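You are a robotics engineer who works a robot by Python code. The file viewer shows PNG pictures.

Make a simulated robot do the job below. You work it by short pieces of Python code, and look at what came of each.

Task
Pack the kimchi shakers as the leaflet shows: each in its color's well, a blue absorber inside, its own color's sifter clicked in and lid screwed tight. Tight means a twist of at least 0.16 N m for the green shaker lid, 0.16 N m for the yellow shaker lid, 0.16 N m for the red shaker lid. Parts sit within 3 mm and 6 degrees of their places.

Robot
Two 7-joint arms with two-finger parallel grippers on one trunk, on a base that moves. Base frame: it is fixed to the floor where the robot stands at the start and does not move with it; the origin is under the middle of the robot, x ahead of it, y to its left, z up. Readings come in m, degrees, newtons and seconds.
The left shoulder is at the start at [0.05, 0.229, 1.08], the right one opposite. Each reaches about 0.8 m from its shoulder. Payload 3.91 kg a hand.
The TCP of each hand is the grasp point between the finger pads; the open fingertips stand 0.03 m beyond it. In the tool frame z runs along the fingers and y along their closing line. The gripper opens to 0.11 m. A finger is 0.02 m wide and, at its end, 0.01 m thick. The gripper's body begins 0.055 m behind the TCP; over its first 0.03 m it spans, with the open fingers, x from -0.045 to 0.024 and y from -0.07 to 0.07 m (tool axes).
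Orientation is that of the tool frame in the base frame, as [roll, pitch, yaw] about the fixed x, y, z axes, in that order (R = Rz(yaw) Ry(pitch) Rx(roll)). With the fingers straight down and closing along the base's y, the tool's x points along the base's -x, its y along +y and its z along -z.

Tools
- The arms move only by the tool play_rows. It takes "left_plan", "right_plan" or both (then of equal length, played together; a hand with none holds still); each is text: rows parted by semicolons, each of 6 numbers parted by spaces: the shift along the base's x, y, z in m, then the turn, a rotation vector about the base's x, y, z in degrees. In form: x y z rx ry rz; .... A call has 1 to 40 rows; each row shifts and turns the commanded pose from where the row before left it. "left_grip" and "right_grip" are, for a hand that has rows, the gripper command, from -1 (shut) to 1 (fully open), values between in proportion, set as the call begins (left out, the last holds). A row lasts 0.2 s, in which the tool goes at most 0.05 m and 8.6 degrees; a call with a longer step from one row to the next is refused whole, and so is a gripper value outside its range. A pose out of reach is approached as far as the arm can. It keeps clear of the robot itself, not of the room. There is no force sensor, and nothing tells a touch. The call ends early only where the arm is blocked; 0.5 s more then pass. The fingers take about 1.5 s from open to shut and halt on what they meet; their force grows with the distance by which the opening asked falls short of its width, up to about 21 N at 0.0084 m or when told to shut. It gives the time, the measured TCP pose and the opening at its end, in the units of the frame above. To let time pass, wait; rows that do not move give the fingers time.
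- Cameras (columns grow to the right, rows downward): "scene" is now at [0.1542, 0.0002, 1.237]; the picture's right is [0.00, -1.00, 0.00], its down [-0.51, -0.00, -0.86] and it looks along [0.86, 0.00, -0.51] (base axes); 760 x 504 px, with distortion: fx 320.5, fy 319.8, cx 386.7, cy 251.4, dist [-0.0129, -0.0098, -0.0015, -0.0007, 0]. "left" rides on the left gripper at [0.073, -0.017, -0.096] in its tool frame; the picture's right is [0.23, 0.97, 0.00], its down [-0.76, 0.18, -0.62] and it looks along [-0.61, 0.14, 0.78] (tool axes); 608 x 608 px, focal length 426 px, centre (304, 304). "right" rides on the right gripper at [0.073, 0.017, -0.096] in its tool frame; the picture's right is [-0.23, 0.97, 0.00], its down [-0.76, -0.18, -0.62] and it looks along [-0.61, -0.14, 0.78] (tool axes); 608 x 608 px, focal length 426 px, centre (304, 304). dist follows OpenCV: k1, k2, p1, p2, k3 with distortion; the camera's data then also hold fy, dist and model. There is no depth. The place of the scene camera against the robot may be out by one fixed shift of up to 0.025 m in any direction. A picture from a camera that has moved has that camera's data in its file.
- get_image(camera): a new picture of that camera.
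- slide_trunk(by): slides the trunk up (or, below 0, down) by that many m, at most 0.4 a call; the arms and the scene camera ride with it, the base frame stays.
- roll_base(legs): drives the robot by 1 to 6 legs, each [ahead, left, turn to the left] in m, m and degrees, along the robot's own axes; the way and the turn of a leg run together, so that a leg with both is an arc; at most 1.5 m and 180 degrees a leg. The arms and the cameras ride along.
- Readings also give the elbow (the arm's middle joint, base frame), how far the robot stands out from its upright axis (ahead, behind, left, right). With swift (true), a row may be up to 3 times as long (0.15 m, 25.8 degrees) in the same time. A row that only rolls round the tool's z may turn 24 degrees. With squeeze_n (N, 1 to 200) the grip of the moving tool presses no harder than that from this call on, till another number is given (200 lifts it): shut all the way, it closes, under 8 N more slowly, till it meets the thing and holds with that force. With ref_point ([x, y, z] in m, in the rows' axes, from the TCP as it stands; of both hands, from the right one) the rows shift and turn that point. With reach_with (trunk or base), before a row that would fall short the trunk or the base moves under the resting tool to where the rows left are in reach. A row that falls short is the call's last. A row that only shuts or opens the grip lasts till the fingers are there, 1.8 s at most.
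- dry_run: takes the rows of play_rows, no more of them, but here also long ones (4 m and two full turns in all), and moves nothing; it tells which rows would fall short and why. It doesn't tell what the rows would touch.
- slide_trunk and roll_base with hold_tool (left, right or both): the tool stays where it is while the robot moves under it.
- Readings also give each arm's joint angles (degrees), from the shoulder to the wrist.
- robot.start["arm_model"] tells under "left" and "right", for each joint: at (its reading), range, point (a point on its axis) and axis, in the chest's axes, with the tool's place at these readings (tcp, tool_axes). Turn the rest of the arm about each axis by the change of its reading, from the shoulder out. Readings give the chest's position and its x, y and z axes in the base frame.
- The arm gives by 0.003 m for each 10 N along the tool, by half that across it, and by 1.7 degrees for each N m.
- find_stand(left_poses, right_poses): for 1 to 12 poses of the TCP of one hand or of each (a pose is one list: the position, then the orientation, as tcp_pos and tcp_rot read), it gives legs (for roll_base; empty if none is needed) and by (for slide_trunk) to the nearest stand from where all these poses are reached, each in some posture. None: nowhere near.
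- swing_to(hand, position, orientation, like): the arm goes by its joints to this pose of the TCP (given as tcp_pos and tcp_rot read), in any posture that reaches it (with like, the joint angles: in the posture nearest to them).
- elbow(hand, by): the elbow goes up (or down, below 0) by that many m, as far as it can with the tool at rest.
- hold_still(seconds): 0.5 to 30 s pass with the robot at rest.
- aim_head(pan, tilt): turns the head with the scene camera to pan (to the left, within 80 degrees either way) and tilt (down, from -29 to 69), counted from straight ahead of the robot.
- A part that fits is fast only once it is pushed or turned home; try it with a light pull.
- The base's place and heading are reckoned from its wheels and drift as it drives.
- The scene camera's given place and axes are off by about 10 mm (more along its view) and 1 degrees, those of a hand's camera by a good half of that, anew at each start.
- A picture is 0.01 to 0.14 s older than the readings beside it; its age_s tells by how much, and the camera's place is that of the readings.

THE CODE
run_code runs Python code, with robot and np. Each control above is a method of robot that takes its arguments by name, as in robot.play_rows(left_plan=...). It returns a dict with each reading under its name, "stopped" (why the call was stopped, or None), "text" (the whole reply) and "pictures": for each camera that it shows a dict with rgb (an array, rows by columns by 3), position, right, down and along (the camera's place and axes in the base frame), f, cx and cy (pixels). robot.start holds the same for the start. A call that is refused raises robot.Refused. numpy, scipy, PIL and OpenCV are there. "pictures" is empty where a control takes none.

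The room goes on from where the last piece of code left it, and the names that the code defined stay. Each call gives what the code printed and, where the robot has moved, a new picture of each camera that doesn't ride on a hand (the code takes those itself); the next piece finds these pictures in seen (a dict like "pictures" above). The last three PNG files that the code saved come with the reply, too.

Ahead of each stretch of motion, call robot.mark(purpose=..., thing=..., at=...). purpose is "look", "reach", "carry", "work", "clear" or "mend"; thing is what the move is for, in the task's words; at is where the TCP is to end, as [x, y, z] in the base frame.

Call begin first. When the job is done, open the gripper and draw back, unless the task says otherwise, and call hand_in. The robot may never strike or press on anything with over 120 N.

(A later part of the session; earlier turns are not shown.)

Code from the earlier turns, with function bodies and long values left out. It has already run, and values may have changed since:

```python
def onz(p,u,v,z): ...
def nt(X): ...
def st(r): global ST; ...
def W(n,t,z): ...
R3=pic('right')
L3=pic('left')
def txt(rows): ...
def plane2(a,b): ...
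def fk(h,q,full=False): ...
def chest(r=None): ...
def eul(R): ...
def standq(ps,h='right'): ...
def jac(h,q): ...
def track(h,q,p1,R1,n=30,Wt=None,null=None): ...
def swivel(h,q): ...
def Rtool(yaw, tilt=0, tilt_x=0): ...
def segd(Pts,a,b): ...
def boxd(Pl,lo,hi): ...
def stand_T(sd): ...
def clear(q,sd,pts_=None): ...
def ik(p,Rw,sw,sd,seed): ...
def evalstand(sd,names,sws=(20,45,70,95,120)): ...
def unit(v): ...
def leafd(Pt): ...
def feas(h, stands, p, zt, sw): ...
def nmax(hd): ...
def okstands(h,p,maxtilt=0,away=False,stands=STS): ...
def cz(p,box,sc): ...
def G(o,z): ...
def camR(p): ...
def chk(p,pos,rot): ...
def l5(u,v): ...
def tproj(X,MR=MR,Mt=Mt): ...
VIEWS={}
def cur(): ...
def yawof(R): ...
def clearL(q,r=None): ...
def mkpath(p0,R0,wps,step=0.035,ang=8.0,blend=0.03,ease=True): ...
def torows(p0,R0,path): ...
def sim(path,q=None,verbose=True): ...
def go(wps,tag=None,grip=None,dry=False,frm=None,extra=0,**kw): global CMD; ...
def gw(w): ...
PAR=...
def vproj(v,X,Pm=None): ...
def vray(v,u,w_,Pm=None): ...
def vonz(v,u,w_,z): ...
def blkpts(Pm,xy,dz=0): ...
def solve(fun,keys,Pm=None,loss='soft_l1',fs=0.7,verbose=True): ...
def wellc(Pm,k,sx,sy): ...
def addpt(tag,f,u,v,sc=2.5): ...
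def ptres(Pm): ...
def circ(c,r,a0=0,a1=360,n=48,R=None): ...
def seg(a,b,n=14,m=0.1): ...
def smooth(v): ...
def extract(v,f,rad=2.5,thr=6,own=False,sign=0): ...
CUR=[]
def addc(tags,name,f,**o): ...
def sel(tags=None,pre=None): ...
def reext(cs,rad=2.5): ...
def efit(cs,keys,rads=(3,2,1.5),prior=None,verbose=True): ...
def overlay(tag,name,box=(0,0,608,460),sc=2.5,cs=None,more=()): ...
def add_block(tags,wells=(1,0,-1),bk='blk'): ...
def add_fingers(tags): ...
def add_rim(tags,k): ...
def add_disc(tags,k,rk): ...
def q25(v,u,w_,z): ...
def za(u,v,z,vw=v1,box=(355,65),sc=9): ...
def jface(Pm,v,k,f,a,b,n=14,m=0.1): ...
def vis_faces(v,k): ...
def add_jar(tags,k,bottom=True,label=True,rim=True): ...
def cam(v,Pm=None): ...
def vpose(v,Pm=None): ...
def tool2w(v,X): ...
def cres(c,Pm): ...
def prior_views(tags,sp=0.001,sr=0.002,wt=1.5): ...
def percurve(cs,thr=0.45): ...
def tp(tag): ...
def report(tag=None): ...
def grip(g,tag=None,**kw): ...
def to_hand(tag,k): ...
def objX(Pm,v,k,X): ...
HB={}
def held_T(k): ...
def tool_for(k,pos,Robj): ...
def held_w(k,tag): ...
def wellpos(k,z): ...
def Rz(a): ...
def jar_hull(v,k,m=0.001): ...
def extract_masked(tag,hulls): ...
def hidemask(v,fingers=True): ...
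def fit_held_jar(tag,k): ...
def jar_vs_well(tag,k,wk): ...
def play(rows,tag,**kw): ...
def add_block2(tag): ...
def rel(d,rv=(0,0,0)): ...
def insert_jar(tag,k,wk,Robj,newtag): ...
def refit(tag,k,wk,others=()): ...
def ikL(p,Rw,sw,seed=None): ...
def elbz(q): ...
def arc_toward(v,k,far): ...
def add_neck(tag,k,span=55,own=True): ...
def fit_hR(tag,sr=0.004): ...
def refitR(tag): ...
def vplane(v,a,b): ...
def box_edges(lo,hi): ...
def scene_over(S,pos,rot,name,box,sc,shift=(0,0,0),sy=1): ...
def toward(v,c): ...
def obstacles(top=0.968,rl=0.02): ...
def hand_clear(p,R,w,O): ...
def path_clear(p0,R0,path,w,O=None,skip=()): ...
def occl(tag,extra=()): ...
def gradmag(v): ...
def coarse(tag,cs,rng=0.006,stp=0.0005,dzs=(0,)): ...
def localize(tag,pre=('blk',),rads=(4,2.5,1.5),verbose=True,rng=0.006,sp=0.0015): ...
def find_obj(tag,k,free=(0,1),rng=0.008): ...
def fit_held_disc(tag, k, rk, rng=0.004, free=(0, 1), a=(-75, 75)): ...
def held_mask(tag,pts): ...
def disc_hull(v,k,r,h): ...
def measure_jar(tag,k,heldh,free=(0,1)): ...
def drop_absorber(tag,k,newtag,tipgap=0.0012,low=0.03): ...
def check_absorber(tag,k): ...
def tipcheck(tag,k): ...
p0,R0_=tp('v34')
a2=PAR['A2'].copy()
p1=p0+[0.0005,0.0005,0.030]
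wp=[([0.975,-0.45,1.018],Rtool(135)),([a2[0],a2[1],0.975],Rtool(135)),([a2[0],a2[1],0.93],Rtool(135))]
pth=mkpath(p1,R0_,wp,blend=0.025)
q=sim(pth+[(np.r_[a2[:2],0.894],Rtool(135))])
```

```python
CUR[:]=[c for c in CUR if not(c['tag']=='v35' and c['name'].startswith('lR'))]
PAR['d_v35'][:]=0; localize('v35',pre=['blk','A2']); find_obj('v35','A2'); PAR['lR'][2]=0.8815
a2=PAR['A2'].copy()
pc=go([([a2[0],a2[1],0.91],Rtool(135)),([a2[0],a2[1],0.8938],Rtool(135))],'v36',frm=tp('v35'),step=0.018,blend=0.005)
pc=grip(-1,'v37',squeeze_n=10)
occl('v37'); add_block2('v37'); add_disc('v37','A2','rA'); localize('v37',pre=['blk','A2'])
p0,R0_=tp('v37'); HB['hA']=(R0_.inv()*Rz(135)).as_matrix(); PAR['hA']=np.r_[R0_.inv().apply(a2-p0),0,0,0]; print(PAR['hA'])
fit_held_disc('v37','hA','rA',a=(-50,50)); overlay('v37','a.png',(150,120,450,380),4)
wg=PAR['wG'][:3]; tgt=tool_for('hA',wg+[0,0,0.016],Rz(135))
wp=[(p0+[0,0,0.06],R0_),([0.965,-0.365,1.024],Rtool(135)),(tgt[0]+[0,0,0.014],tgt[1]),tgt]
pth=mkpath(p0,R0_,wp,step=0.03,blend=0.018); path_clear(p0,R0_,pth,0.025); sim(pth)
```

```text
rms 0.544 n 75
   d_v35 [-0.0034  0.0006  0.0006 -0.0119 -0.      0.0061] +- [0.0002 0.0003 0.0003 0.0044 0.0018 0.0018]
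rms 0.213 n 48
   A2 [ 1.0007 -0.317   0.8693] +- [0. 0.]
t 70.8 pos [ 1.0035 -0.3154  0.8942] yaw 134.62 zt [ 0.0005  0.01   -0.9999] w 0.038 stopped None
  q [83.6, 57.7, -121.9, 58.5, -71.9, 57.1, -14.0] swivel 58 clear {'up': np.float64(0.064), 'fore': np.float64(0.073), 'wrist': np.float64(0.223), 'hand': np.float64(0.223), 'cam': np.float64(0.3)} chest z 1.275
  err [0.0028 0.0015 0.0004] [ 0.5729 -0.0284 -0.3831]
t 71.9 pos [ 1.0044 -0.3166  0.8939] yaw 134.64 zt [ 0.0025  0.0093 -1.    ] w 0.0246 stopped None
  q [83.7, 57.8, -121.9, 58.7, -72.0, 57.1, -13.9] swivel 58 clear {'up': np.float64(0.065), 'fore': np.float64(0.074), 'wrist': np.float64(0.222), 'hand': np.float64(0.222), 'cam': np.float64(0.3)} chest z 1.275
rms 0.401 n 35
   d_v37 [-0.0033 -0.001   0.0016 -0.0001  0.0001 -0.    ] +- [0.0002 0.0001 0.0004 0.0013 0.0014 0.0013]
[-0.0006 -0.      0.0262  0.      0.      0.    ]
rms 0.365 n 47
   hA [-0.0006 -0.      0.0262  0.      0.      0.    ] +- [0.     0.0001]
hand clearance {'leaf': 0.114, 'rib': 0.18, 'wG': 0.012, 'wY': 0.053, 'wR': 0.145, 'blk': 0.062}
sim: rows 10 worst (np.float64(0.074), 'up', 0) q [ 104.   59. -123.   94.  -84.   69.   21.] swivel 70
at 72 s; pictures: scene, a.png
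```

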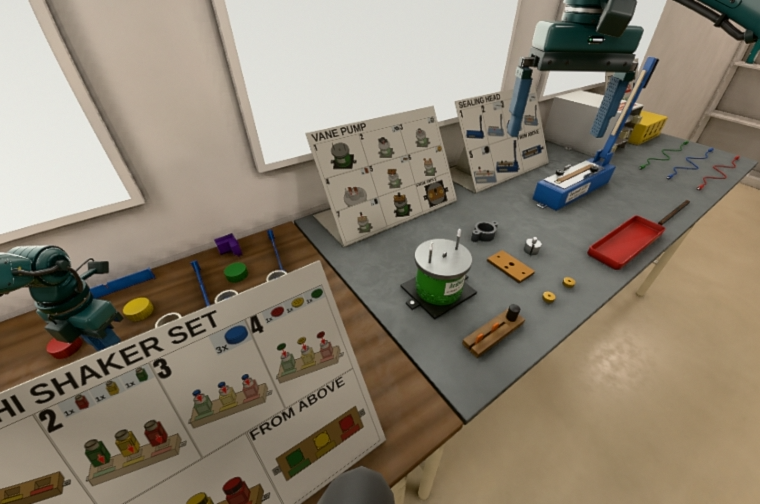

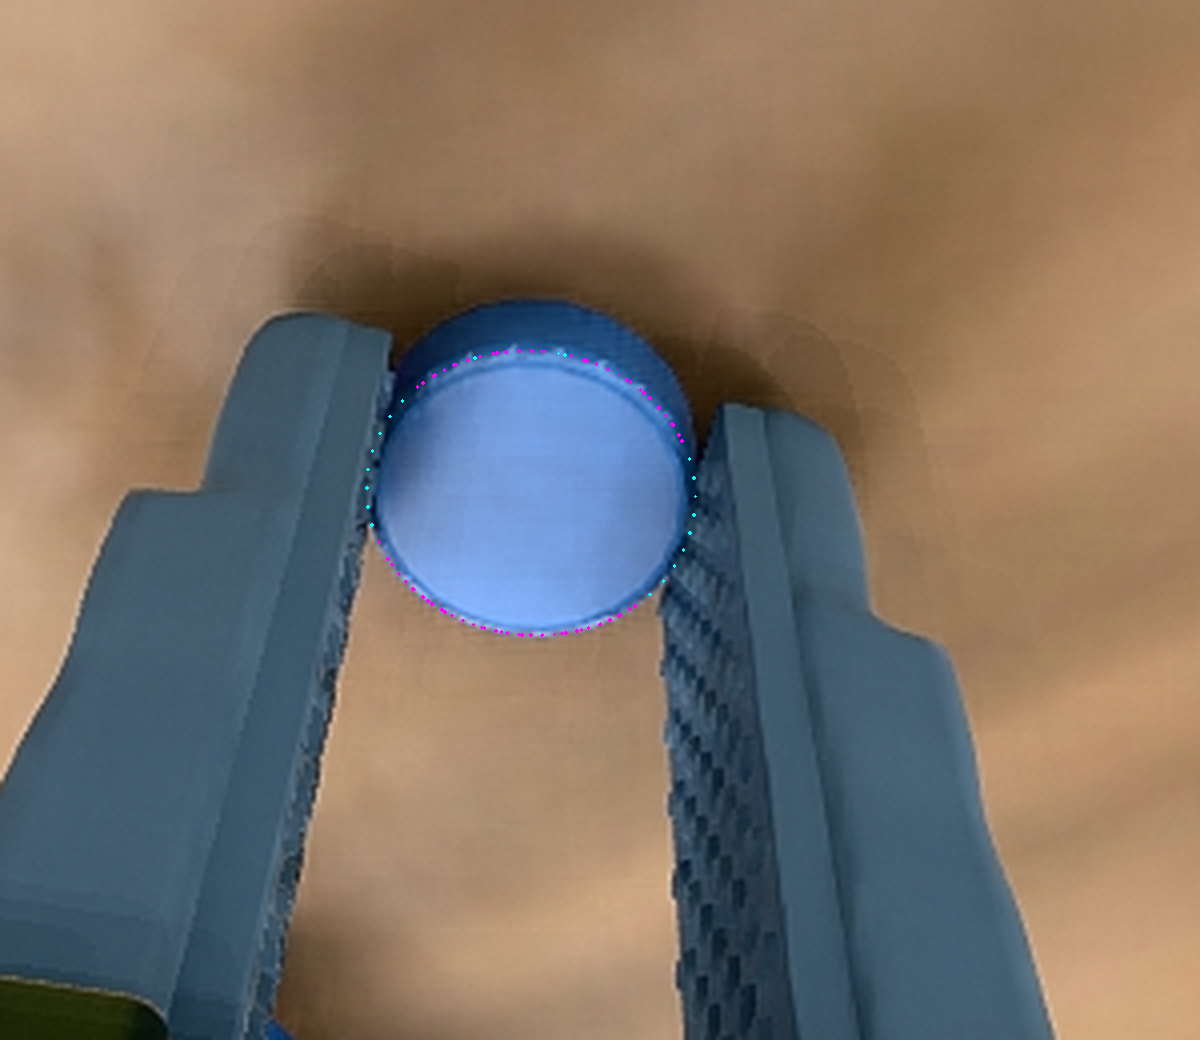

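```python
def prior_views(tags,sp=0.001,sr=0.002,wt=1.5):
    def f(Pm):
        return np.concatenate([np.r_[(Pm['d_'+t][:3]-BIAS)/sp*wt*0.4,np.tile(Pm['d_'+t][3:]/sr*0.25,16)] for t in tags])
    return f
BIAS=np.array([-0.0027,-0.0002,0.0003])
robot.mark(purpose="carry",thing="blue absorber",at=list(W(*tgt[0]-[0,0,0.01])))
pc=go(wp,'v38',frm=(p0,R0_),step=0.03,blend=0.018)
fit_held_disc('v38','hA','rA',a=(-50,50))
measure_jar('v38','wG',disc_hull(VIEWS['v38'],'hA',.0133,.01)); print('held-jar',held_w('hA','v38')[0]-PAR['wG'][:3]); overlay('v38','l.png')
```

```text
t 74.5 pos [ 0.9075 -0.4407  1.0084] yaw 134.59 zt [ 0.0063  0.0105 -0.9999] w 0.0246 stopped None
  q [103.1, 59.4, -122.1, 93.5, -84.8, 69.2, 20.9] swivel 71 clear {'up': np.float64(0.116), 'fore': np.float64(0.116), 'wrist': np.float64(0.122), 'hand': np.float64(0.092), 'cam': np.float64(0.188)} chest z 1.2768
  err [ 0.0037  0.0017 -0.0018] [ 0.0725 -0.2262 -0.0579]
rms 0.424 n 48
   hA [-0.0005 -0.      0.0262  0.      0.      0.    ] +- [0.     0.0001]
rms 0.162 n 114
   d_v38 [-0.0032 -0.0007  0.0009  0.0001  0.0001  0.    ] +- [0.0001 0.0001 0.0001 0.0004 0.0004 0.0003]
rms 0.167 n 52
   wG [ 0.9039 -0.4419  0.968   0.      0.      0.    ] +- [0. 0.]
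held-jar [0.0002 0.0012 0.0151]
at 74 s; pictures: scene, l.png
```

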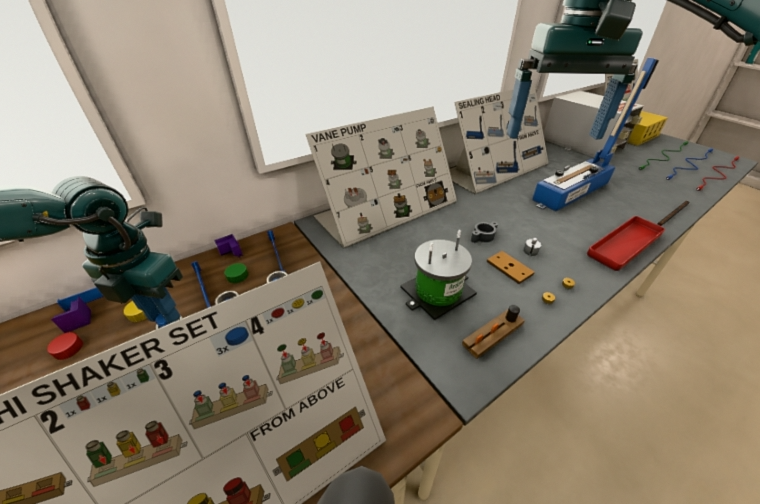

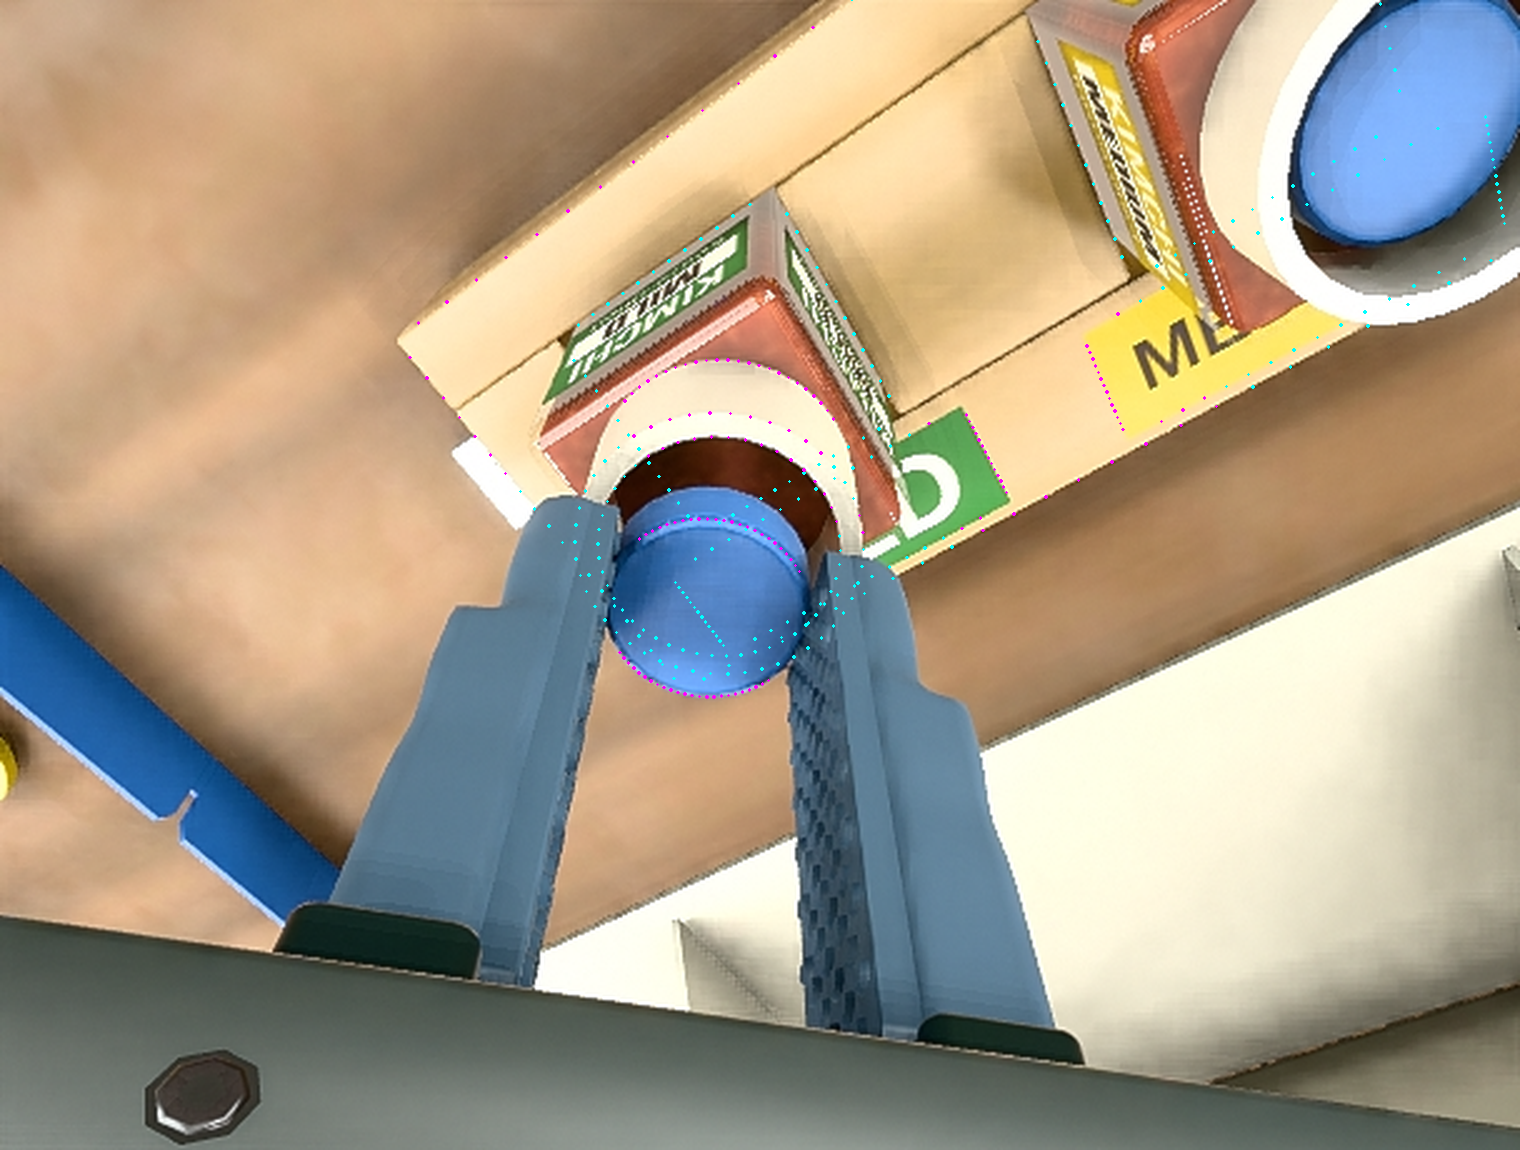

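```python
pd,Rd=drop_absorber('v38','wG','v39',tipgap=0.0018)
robot.mark(purpose="clear",thing="blue absorber",at=list(W(*pd)))
pc=grip(gw(0.038),'v40'); check_absorber('v40','wG'); overlay('v40','l.png',(150,120,450,380),5)
# the yellow shaker's absorber, seen at the picture's corner
v=VIEWS['v40']; PAR['in']=PAR['wY'][:3]-[0,0,0.0107]; a=toward(v,PAR['in'])+180
addc('v40','in_t',lambda Pm,v:circ(Pm['in'],0.013,a-100,a+100,40)); find_obj('v40','in',(0,1),rng=0.004); print('yellow absorber offset',PAR['in']-PAR['wY'][:3])
```

```text
t 75.3 pos [ 0.9073 -0.4428  0.9992] yaw 134.57 zt [ 0.0058  0.0115 -0.9999] w 0.0246 stopped None
  q [101.8, 58.7, -122.3, 92.9, -85.1, 68.1, 21.1] swivel 70 clear {'up': np.float64(0.113), 'fore': np.float64(0.111), 'wrist': np.float64(0.121), 'hand': np.float64(0.092), 'cam': np.float64(0.187)} chest z 1.2768
t 75.8 pos [ 0.9071 -0.4428  0.9994] yaw 134.56 zt [ 0.0059  0.0114 -0.9999] w 0.0377 stopped None
  q [101.8, 58.7, -122.2, 92.9, -85.2, 68.1, 21.1] swivel 70 clear {'up': np.float64(0.113), 'fore': np.float64(0.111), 'wrist': np.float64(0.122), 'hand': np.float64(0.093), 'cam': np.float64(0.187)} chest z 1.2768
rms 0.226 n 79
   wG [ 0.9041 -0.4418  0.968   0.      0.      0.    ] +- [0. 0.]
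rms 0.586 n 38
   in [ 0.9018 -0.4429  0.9573] +- [0.0001 0.0001]
absorber offset [-0.0023 -0.0011 -0.0107]
rms 0.295 n 17
   in [ 0.9034 -0.5387  0.9573] +- [0.     0.0001]
yellow absorber offset [-0.0007 -0.0013 -0.0107]
at 76 s; pictures: scene, l.png
```

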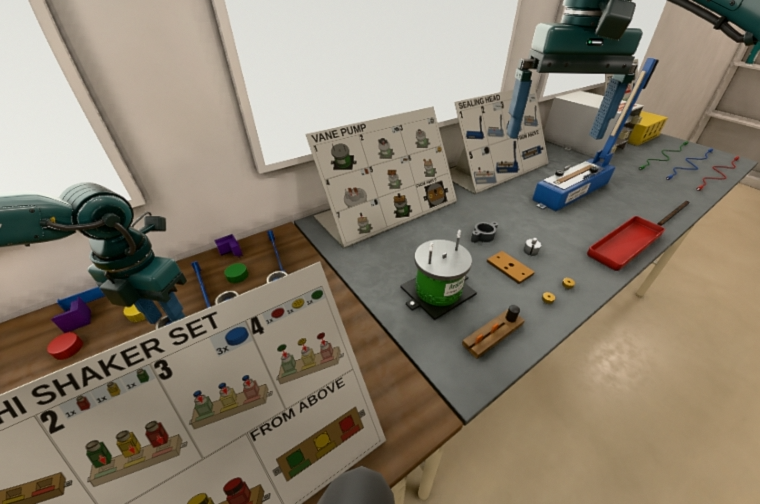

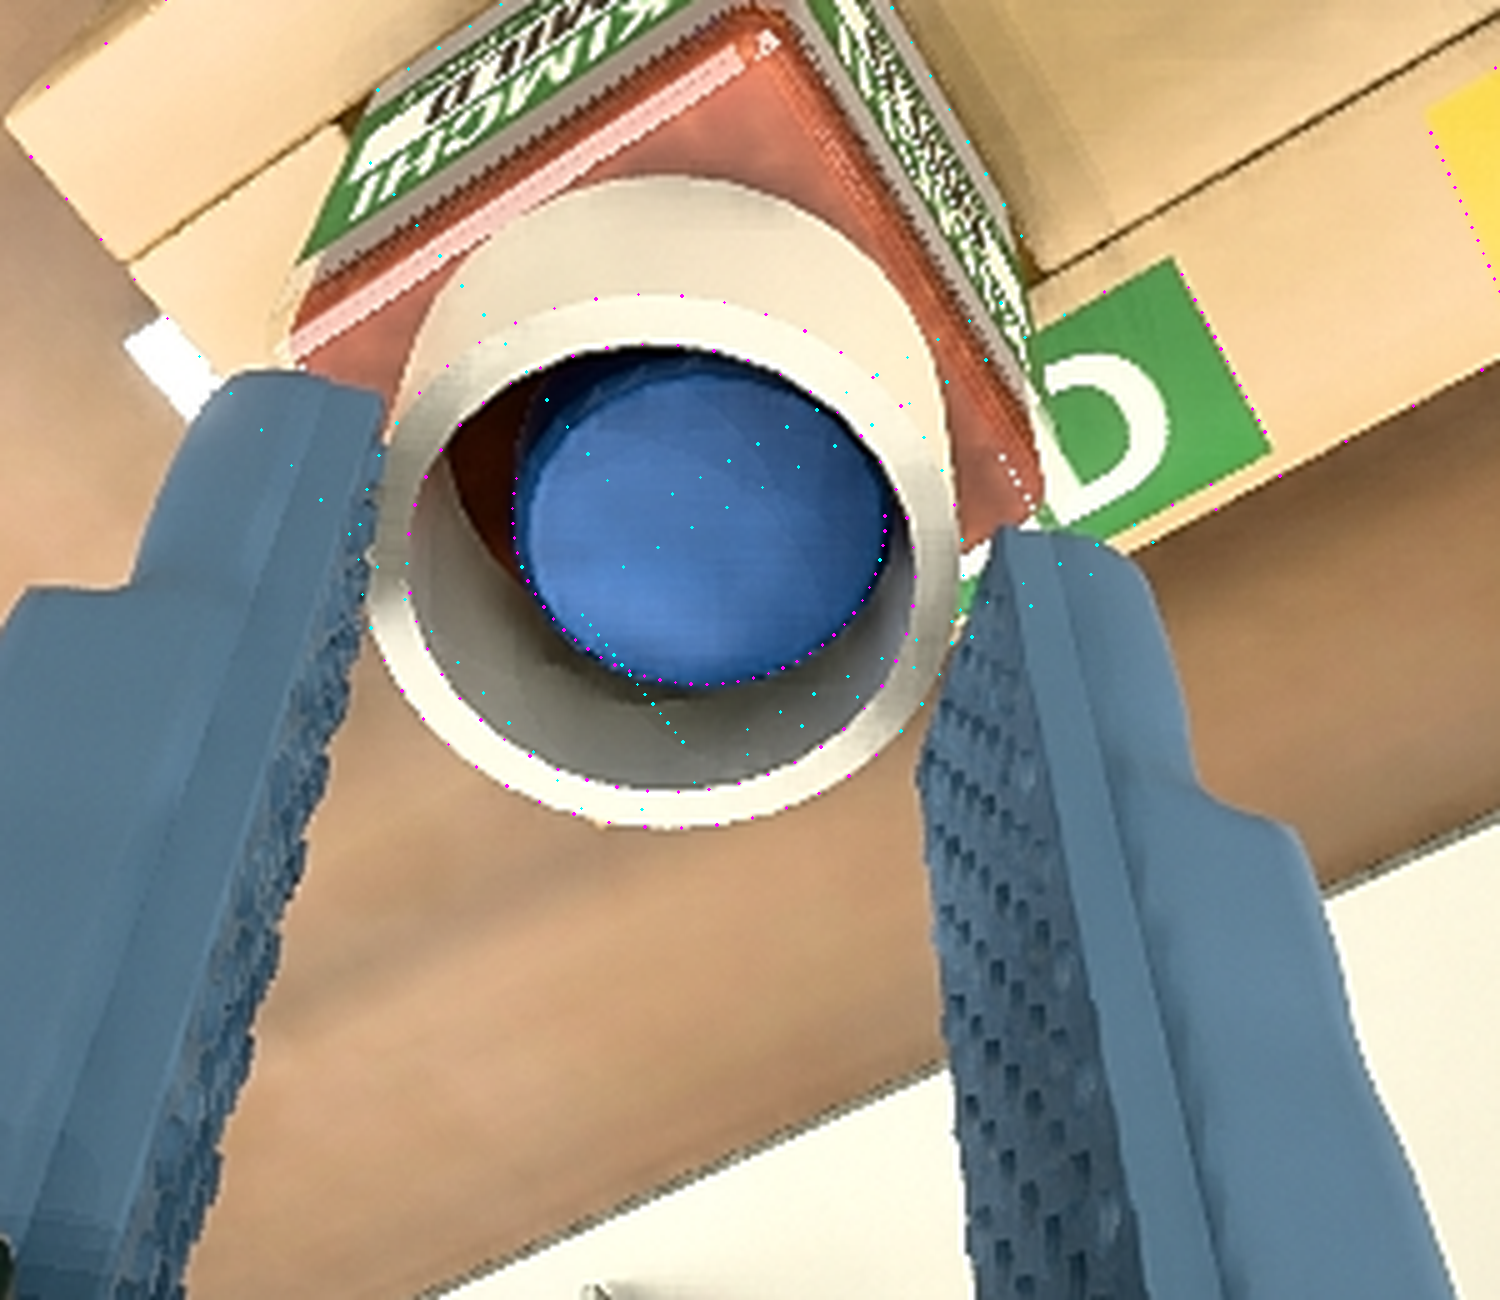

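```python
wg=PAR['wG'][:3].copy(); off=np.array([-0.0023,-0.0011,0]); u_=unit(off)
p0,R0_=tp('v40'); start=wg+0.0012*u_
robot.mark(purpose="mend",thing="blue absorber in the green shaker",at=list(W(start[0],start[1],0.987)))
pth=mkpath(p0,R0_,[([start[0],start[1],1.002],Rtool(118))],ang=5)
pc=play(torows(p0,R0_,pth),'v41',left_grip=-1,squeeze_n=21)
pc=report('v41'); tipcheck('v41','wG')
```

```text
t 77.2 pos [ 0.9044 -0.4412  1.0027] yaw 118.34 zt [-0.0004  0.0017 -1.    ] w 0.0001 stopped None
  q [101.3, 59.7, -121.0, 93.6, -85.3, 68.6, 4.7] swivel 71 clear {'up': np.float64(0.112), 'fore': np.float64(0.11), 'wrist': np.float64(0.12), 'hand': np.float64(0.089), 'cam': np.float64(0.177)} chest z 1.2768
t 77.2 pos [ 0.9044 -0.4412  1.0027] yaw 118.34 zt [-0.0004  0.0017 -1.    ] w 0.0001 stopped None
  q [101.3, 59.7, -121.0, 93.6, -85.3, 68.6, 4.7] swivel 71 clear {'up': np.float64(0.112), 'fore': np.float64(0.11), 'wrist': np.float64(0.12), 'hand': np.float64(0.089), 'cam': np.float64(0.177)} chest z 1.2768
rms 0.167 n 129
   d_v41 [-0.0023 -0.0007 -0.0008  0.0002 -0.0002  0.0003] +- [0.0001 0.     0.0001 0.0004 0.0004 0.0003]
rms 0.289 n 67
   wG [ 0.9039 -0.4419  0.968   0.      0.      0.    ] +- [0. 0.]
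tip-jar [-0.0019  0.      0.0039]
at 77 s; pictures: scene
```

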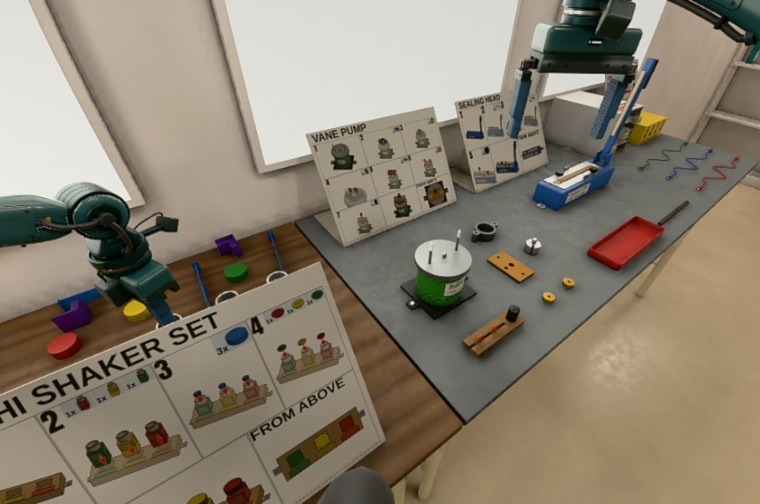

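```python
pc=play([rel([0.0005,-0.0004,-0.002]),rel([0,0,-0.006]),rel([0,0,-0.005]),rel([0,0,-0.0023])],'v42'); tipcheck('v42','wG')
pc=play([rel([0.0010,0.00045,0]),rel([0.0010,0.00045,0])],'v43'); tipcheck('v43','wG')
overlay('v43','l.png',(200,160,380,320),8,cs=[],more=[circ(PAR['wG'][:3]-[0,0,.0107],.013,n=120)])
```

```text
t 78.3 pos [ 0.9043 -0.4422  0.9872] yaw 118.40 zt [ 0.0003  0.0023 -1.    ] w 0.0001 stopped None
  q [99.4, 59.0, -121.2, 92.6, -85.9, 66.7, 4.7] swivel 70 clear {'up': np.float64(0.108), 'fore': np.float64(0.104), 'wrist': np.float64(0.12), 'hand': np.float64(0.092), 'cam': np.float64(0.177)} chest z 1.2769
rms 0.194 n 119
   d_v42 [-0.0018 -0.0003  0.0005  0.0002 -0.0002  0.0001] +- [0.     0.     0.0001 0.0004 0.0004 0.0003]
    v42 blk_l1_2 1 mean 0.74 rms 0.74
    v42 blk_l0_2 1 mean 0.70 rms 0.70
rms 0.253 n 43
   wG [ 0.9039 -0.442   0.968   0.      0.      0.    ] +- [0. 0.]
tip-jar [-0.0014 -0.0005 -0.0103]
t 79.1 pos [ 0.9061 -0.4416  0.9871] yaw 118.48 zt [ 0.001   0.0001 -1.    ] w 0.0001 stopped None
  q [99.3, 59.0, -121.1, 92.1, -85.6, 66.8, 4.2] swivel 70 clear {'up': np.float64(0.107), 'fore': np.float64(0.104), 'wrist': np.float64(0.122), 'hand': np.float64(0.094), 'cam': np.float64(0.18)} chest z 1.2768
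rms 0.243 n 114
   d_v43 [-0.0022 -0.0003  0.0003  0.0002 -0.0002  0.0001] +- [0.0001 0.0001 0.0001 0.0005 0.0005 0.0004]
    v43 blk_e1 4 mean 0.78 rms 0.79
    v43 blk_l1_2 1 mean 0.79 rms 0.79
rms 0.214 n 37
   wG [ 0.9037 -0.4418  0.968   0.      0.      0.    ] +- [0. 0.]
tip-jar [ 0.0003  0.     -0.0107]
at 79 s; pictures: scene, l.png
```

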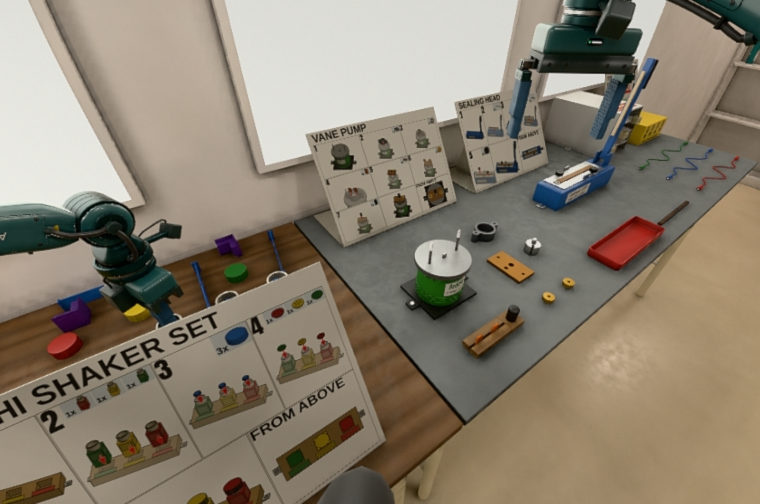

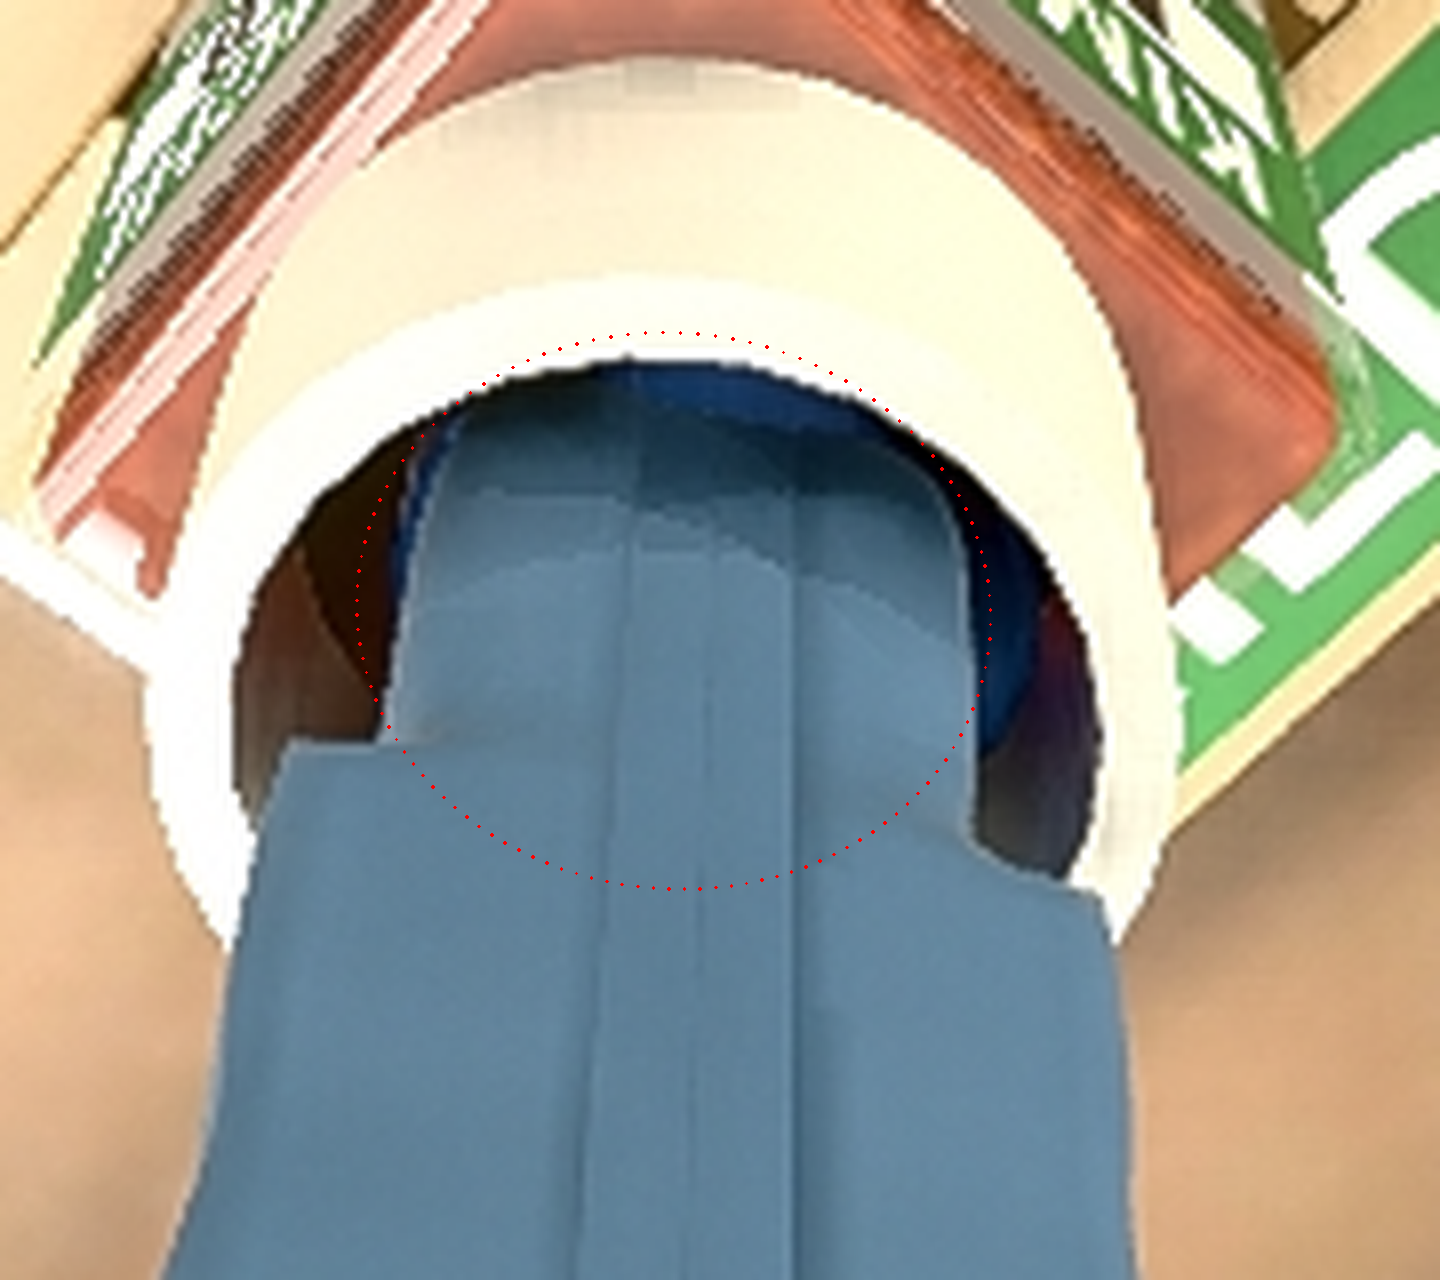

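```python
pc=play([rel([0,0,-0.0007]),rel([0.0007,0.00035,0]),rel([0.0007,0.00035,0])],'v44'); tipcheck('v44','wG')
overlay('v44','l.png',(200,160,380,320),8,cs=[],more=[circ(PAR['wG'][:3]-[0,0,.0107],.013,n=120)])
```

```text
t 80.0 pos [ 0.9072 -0.4401  0.988 ] yaw 118.48 zt [-0.0023  0.0015 -1.    ] w 0.0001 stopped None
  q [99.2, 58.9, -121.0, 91.7, -85.5, 66.8, 3.9] swivel 70 clear {'up': np.float64(0.107), 'fore': np.float64(0.105), 'wrist': np.float64(0.124), 'hand': np.float64(0.095), 'cam': np.float64(0.181)} chest z 1.2768
rms 0.305 n 115
   d_v44 [-0.0022 -0.0014 -0.0009  0.0002 -0.0002  0.0003] +- [0.0001 0.0001 0.0001 0.0006 0.0006 0.0006]
    v44 blk_e1 5 mean 1.04 rms 1.04
    v44 blk_l1_2 1 mean 0.83 rms 0.83
    v44 blk_l0_2 2 mean 0.74 rms 0.74
rms 0.349 n 42
   wG [ 0.904 -0.442  0.968  0.     0.     0.   ] +- [0. 0.]
tip-jar [ 0.0009  0.0005 -0.0109]
at 80 s; pictures: scene, l.png
```

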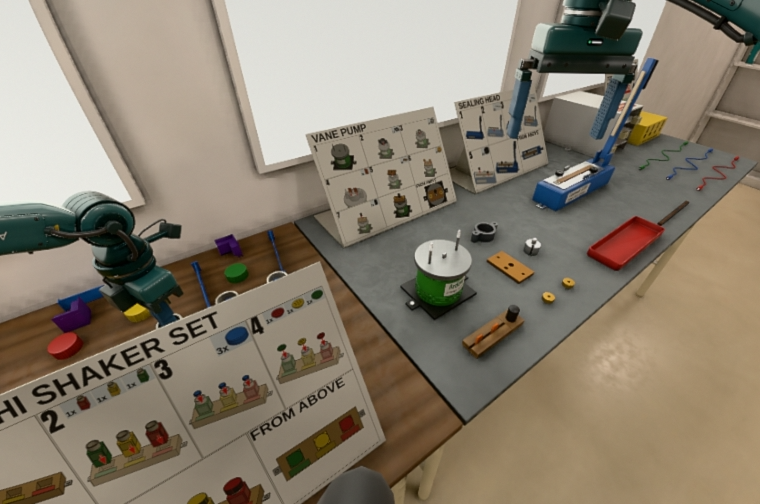

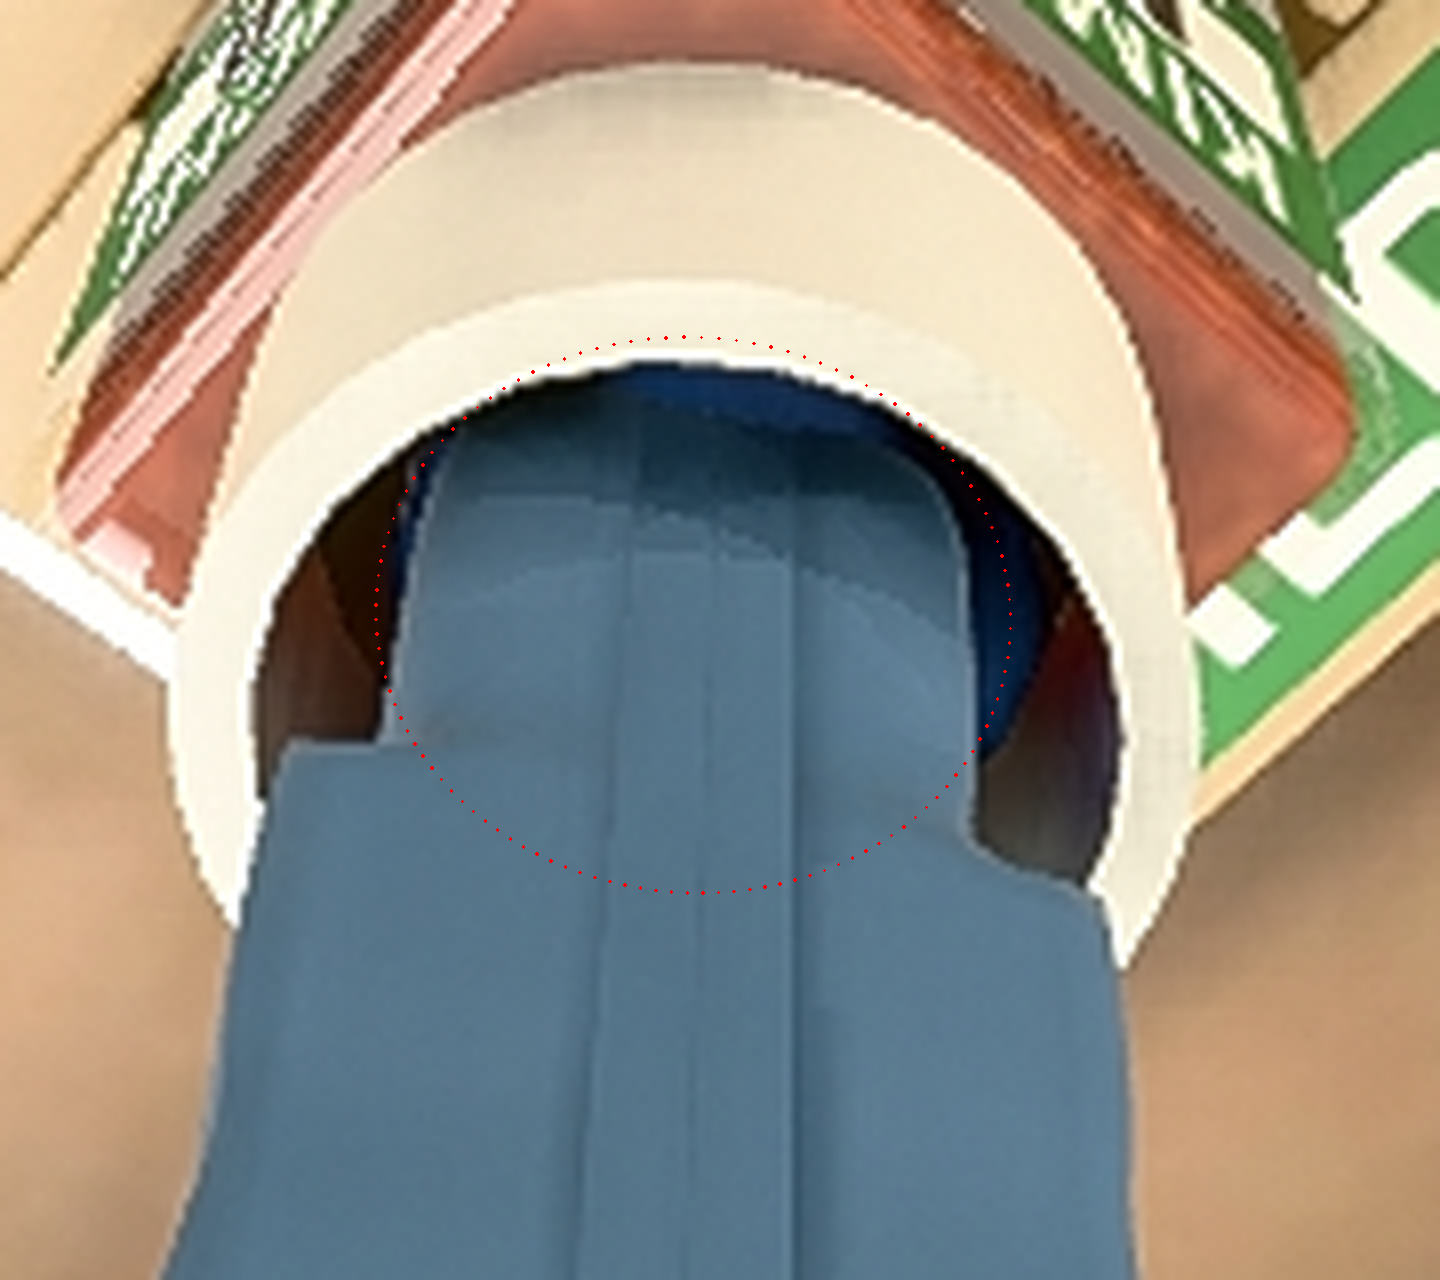

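```python
PAR['sth']=np.array([0.004])
for t in ('v3','v2'):
    a=toward(VIEWS[t],PAR['sY']); addc(t,'sY_low',lambda Pm,v,a=a:circ(Pm['sY'][:3]-[0,0,Pm['sth'][0]],Pm['rS'][0],a-55,a+55,24))
efit(sel(['v1','v2','v3'],['sY']),dict(sY=None,sth=None,rS=None),rads=(2.5,1.5))
sy=PAR['sY'].copy(); p0,R0_=tp('v44'); p0=p0-[0,0,0.001]
wp=[(p0+[0,0,0.033],R0_),([sy[0],sy[1]-0.04,1.0],Rtool(95)),([sy[0],sy[1],0.96],Rtool(90)),([sy[0],sy[1],0.93],Rtool(90))]
pth=go(wp,dry=True,frm=(p0,R0_),blend=0.02); q=sim(pth+[(np.r_[sy[:2],0.897],Rtool(90))]); print(clearL(q))
v1=VIEWS['v1']; print('bars',q25(v1,1160,512,0.886),q25(v1,1335,0,0.886),q25(v1,1440,918,0.886),q25(v1,1516,570,0.886))
print('long bar',nt(onz(L3,222/1.5,76/1.5,.886)),nt(onz(L3,287/1.5,545/1.5,.886)),'sifG',nt(onz(R3,731/1.5,164/1.5,.871)),'sifY',nt(onz(L3,170/1.5,306/1.5,.871)),'sifR',nt(onz(L3,550/1.5,507/1.5,.871)))
```

```text
rms 0.138 n 187
   sY [ 0.9265 -0.1894  0.8708] +- [0.     0.0001 0.0001]
   sth [0.0048] +- [0.]
   rS [0.0197] +- [0.]
sim: rows 11 worst (np.float64(0.09), 'fore', 10) q [  98.   86. -129.   82.  -85.   60.  -60.] swivel 65
every row is in reach
sim: rows 12 worst (np.float64(0.082), 'fore', 11) q [  93.   82. -132.   79.  -81.   52.  -62.] swivel 58
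{'up': np.float64(0.12393267990692694), 'fore': np.float64(0.08151811366808268), 'wrist': np.float64(0.15132256824687224), 'hand': np.float64(0.16628344527581498), 'cam': np.float64(0.20616930614318227)}
bars [ 0.971 -0.252  0.886] [ 0.824  -0.2405  0.886 ] [ 1.1791 -0.0692  0.886 ] [ 0.9937 -0.1162  0.886 ]
long bar [ 0.7391 -0.1474  0.886 ] [ 1.184  -0.0781  0.886 ] sifG [ 0.675  -0.1734  0.871 ] sifY [ 0.9261 -0.195   0.871 ] sifR [1.0785 0.1935 0.871 ]
at 80 s; pictures: scene
```

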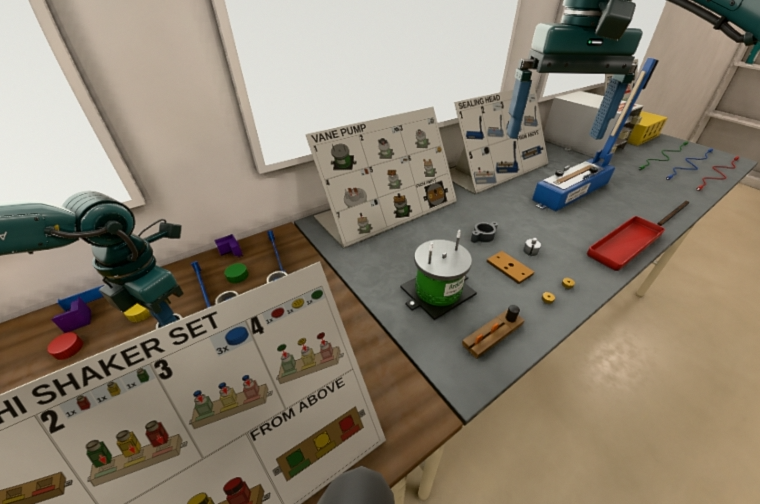

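```python
robot.mark(purpose="clear",thing="blue absorber in the green shaker",at=list(W(p0[0],p0[1],1.018)))
st(robot.play_rows(left_plan=txt([rel([0,0,0.008]),rel([-0.0005,0,0.024])]))); p1=p0+[-0.0005,0,0.032]
robot.mark(purpose="reach",thing="yellow sifter",at=list(W(sy[0],sy[1],0.896)))
wp=[([0.92,-0.30,1.015],Rtool(105)),([sy[0],sy[1],0.965],Rtool(100)),([sy[0],sy[1],0.928],Rtool(100))]
pc=go(wp,'v45',frm=(p1,R0_),blend=0.025,grip=gw(0.052))
def add_sifter(tag,k,own=False,low=True):
    addc(tag,k+'_t',lambda Pm,v:circ(Pm[k][:3],Pm['rS'][0]),own=own)
    a=toward(VIEWS[tag],PAR[k])
    if low: addc(tag,k+'_low',lambda Pm,v:circ(Pm[k][:3]-[0,0,Pm['sth'][0]],Pm['rS'][0],a-50,a+50,24),own=own)
add_sifter('v45','sY'); localize('v45',pre=['sY'],sp=0.001); overlay('v45','l.png'); print(tp('v45')[0])
```

```text
t 83.3 pos [ 0.9304 -0.1886  0.9273] yaw 99.59 zt [-0.0021 -0.0022 -1.    ] w 0.0521 stopped None
  q [95.4, 85.9, -125.5, 81.6, -84.3, 60.5, -51.6] swivel 66 clear {'up': np.float64(0.132), 'fore': np.float64(0.091), 'wrist': np.float64(0.153), 'hand': np.float64(0.157), 'cam': np.float64(0.204)} chest z 1.2731
  err [ 0.0039  0.0009 -0.0007] [-0.1261  0.1207 -0.4057]
rms 0.183 n 122
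   d_v45 [-0.0013 -0.      0.0012  0.0001  0.     -0.    ] +- [0.     0.     0.0001 0.0004 0.0004 0.0004]
[ 0.9291 -0.1886  0.9285]
at 83 s; pictures: scene, l.png
```

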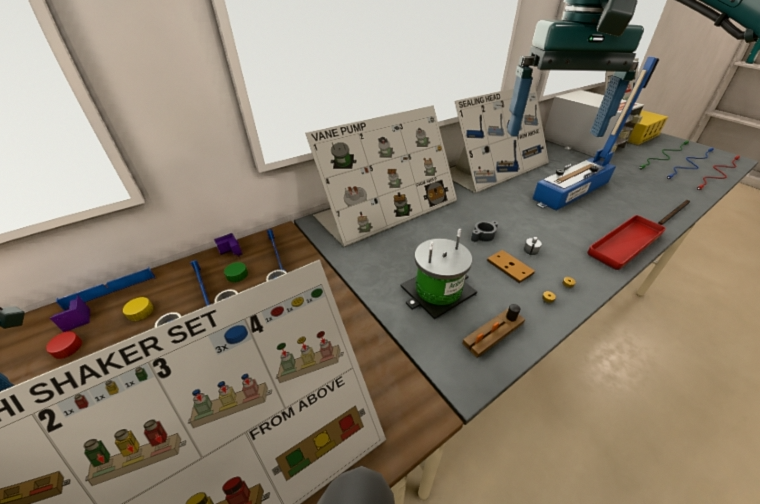

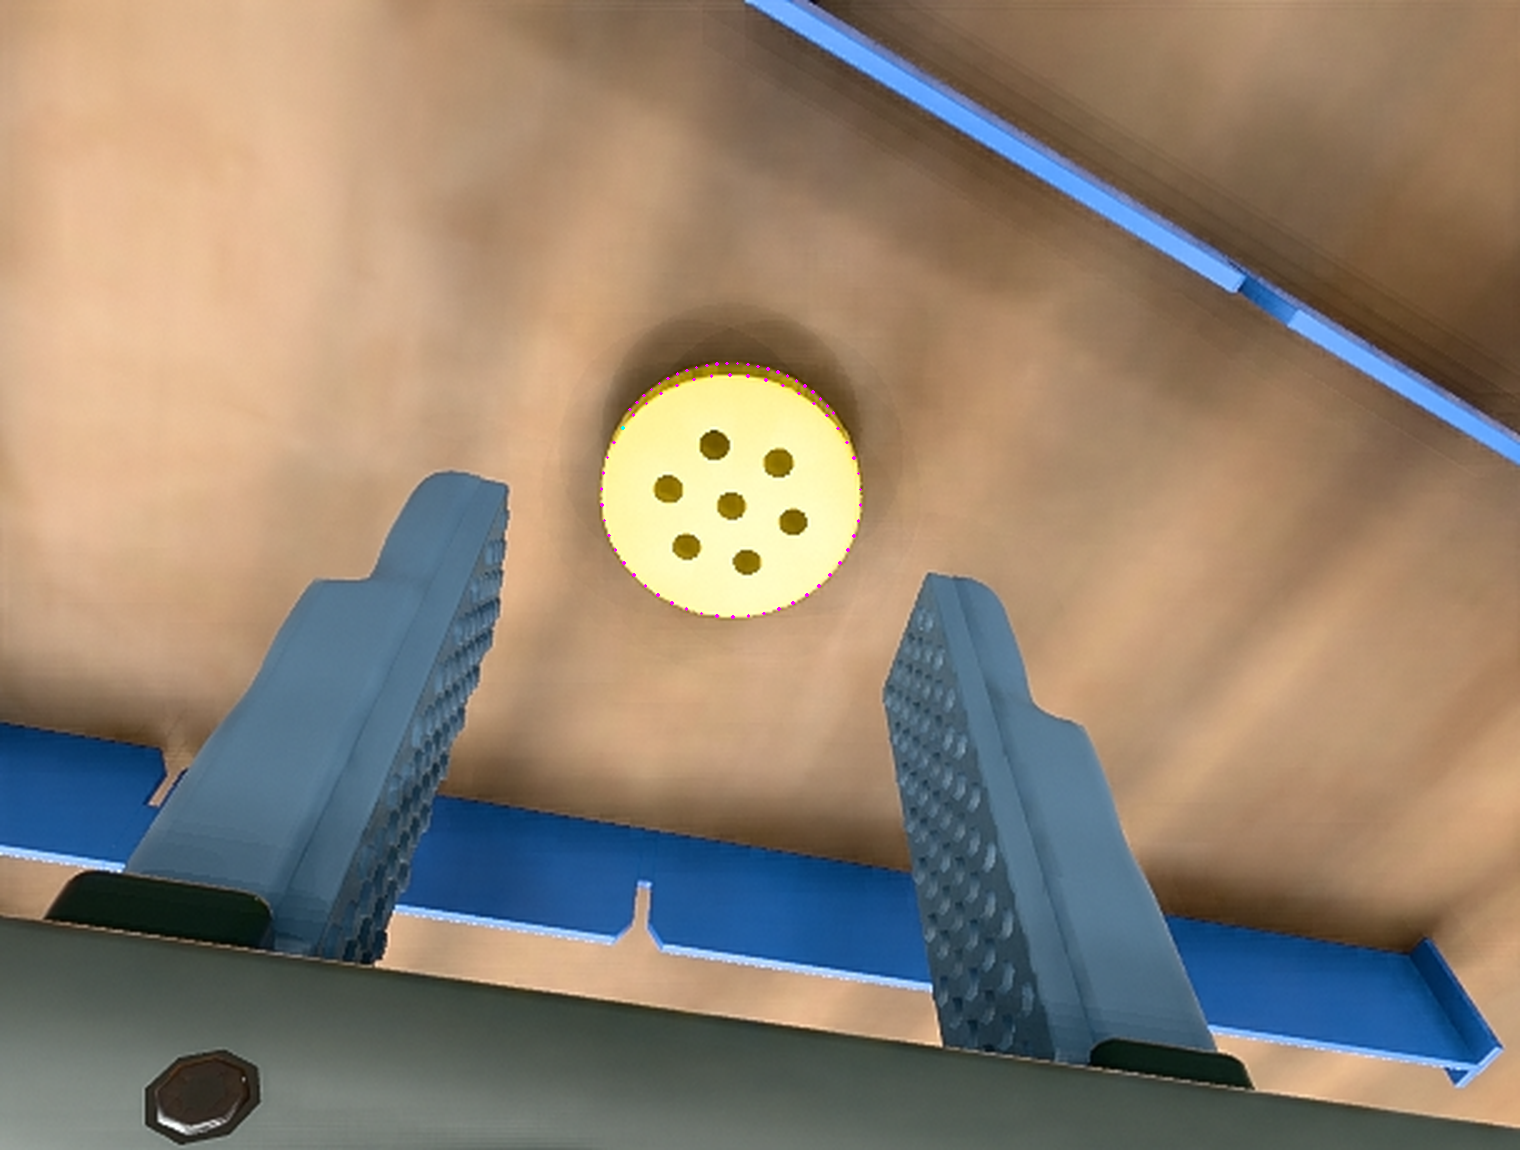

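```python
p0,R0_=tp('v45'); p0=p0-[0,0,0.0004]
pc=go([([sy[0],sy[1],0.91],Rtool(100)),([sy[0],sy[1],0.8962],Rtool(100))],'v46',frm=(p0,R0_),step=0.016,blend=0.004)
add_sifter('v46','sY'); localize('v46',pre=['sY'],sp=0.001); print(tp('v46')[0]); overlay('v46','l.png',(150,120,450,380),5)
```

```text
t 84.5 pos [ 0.9276 -0.1896  0.8954] yaw 100.03 zt [ 0.      0.0051 -1.    ] w 0.0521 stopped None
  q [90.2, 82.7, -127.4, 79.4, -82.2, 53.7, -50.9] swivel 59 clear {'up': np.float64(0.122), 'fore': np.float64(0.081), 'wrist': np.float64(0.152), 'hand': np.float64(0.17), 'cam': np.float64(0.212)} chest z 1.2731
  err [ 0.0012 -0.0002 -0.0008] [ 0.2906 -0.001   0.0304]
rms 0.162 n 122
   d_v46 [-0.0016 -0.0001  0.0003 -0.      0.0001  0.    ] +- [0.     0.     0.0001 0.0004 0.0004 0.0004]
[ 0.9261 -0.1897  0.8958]
at 84 s; pictures: scene, l.png
```

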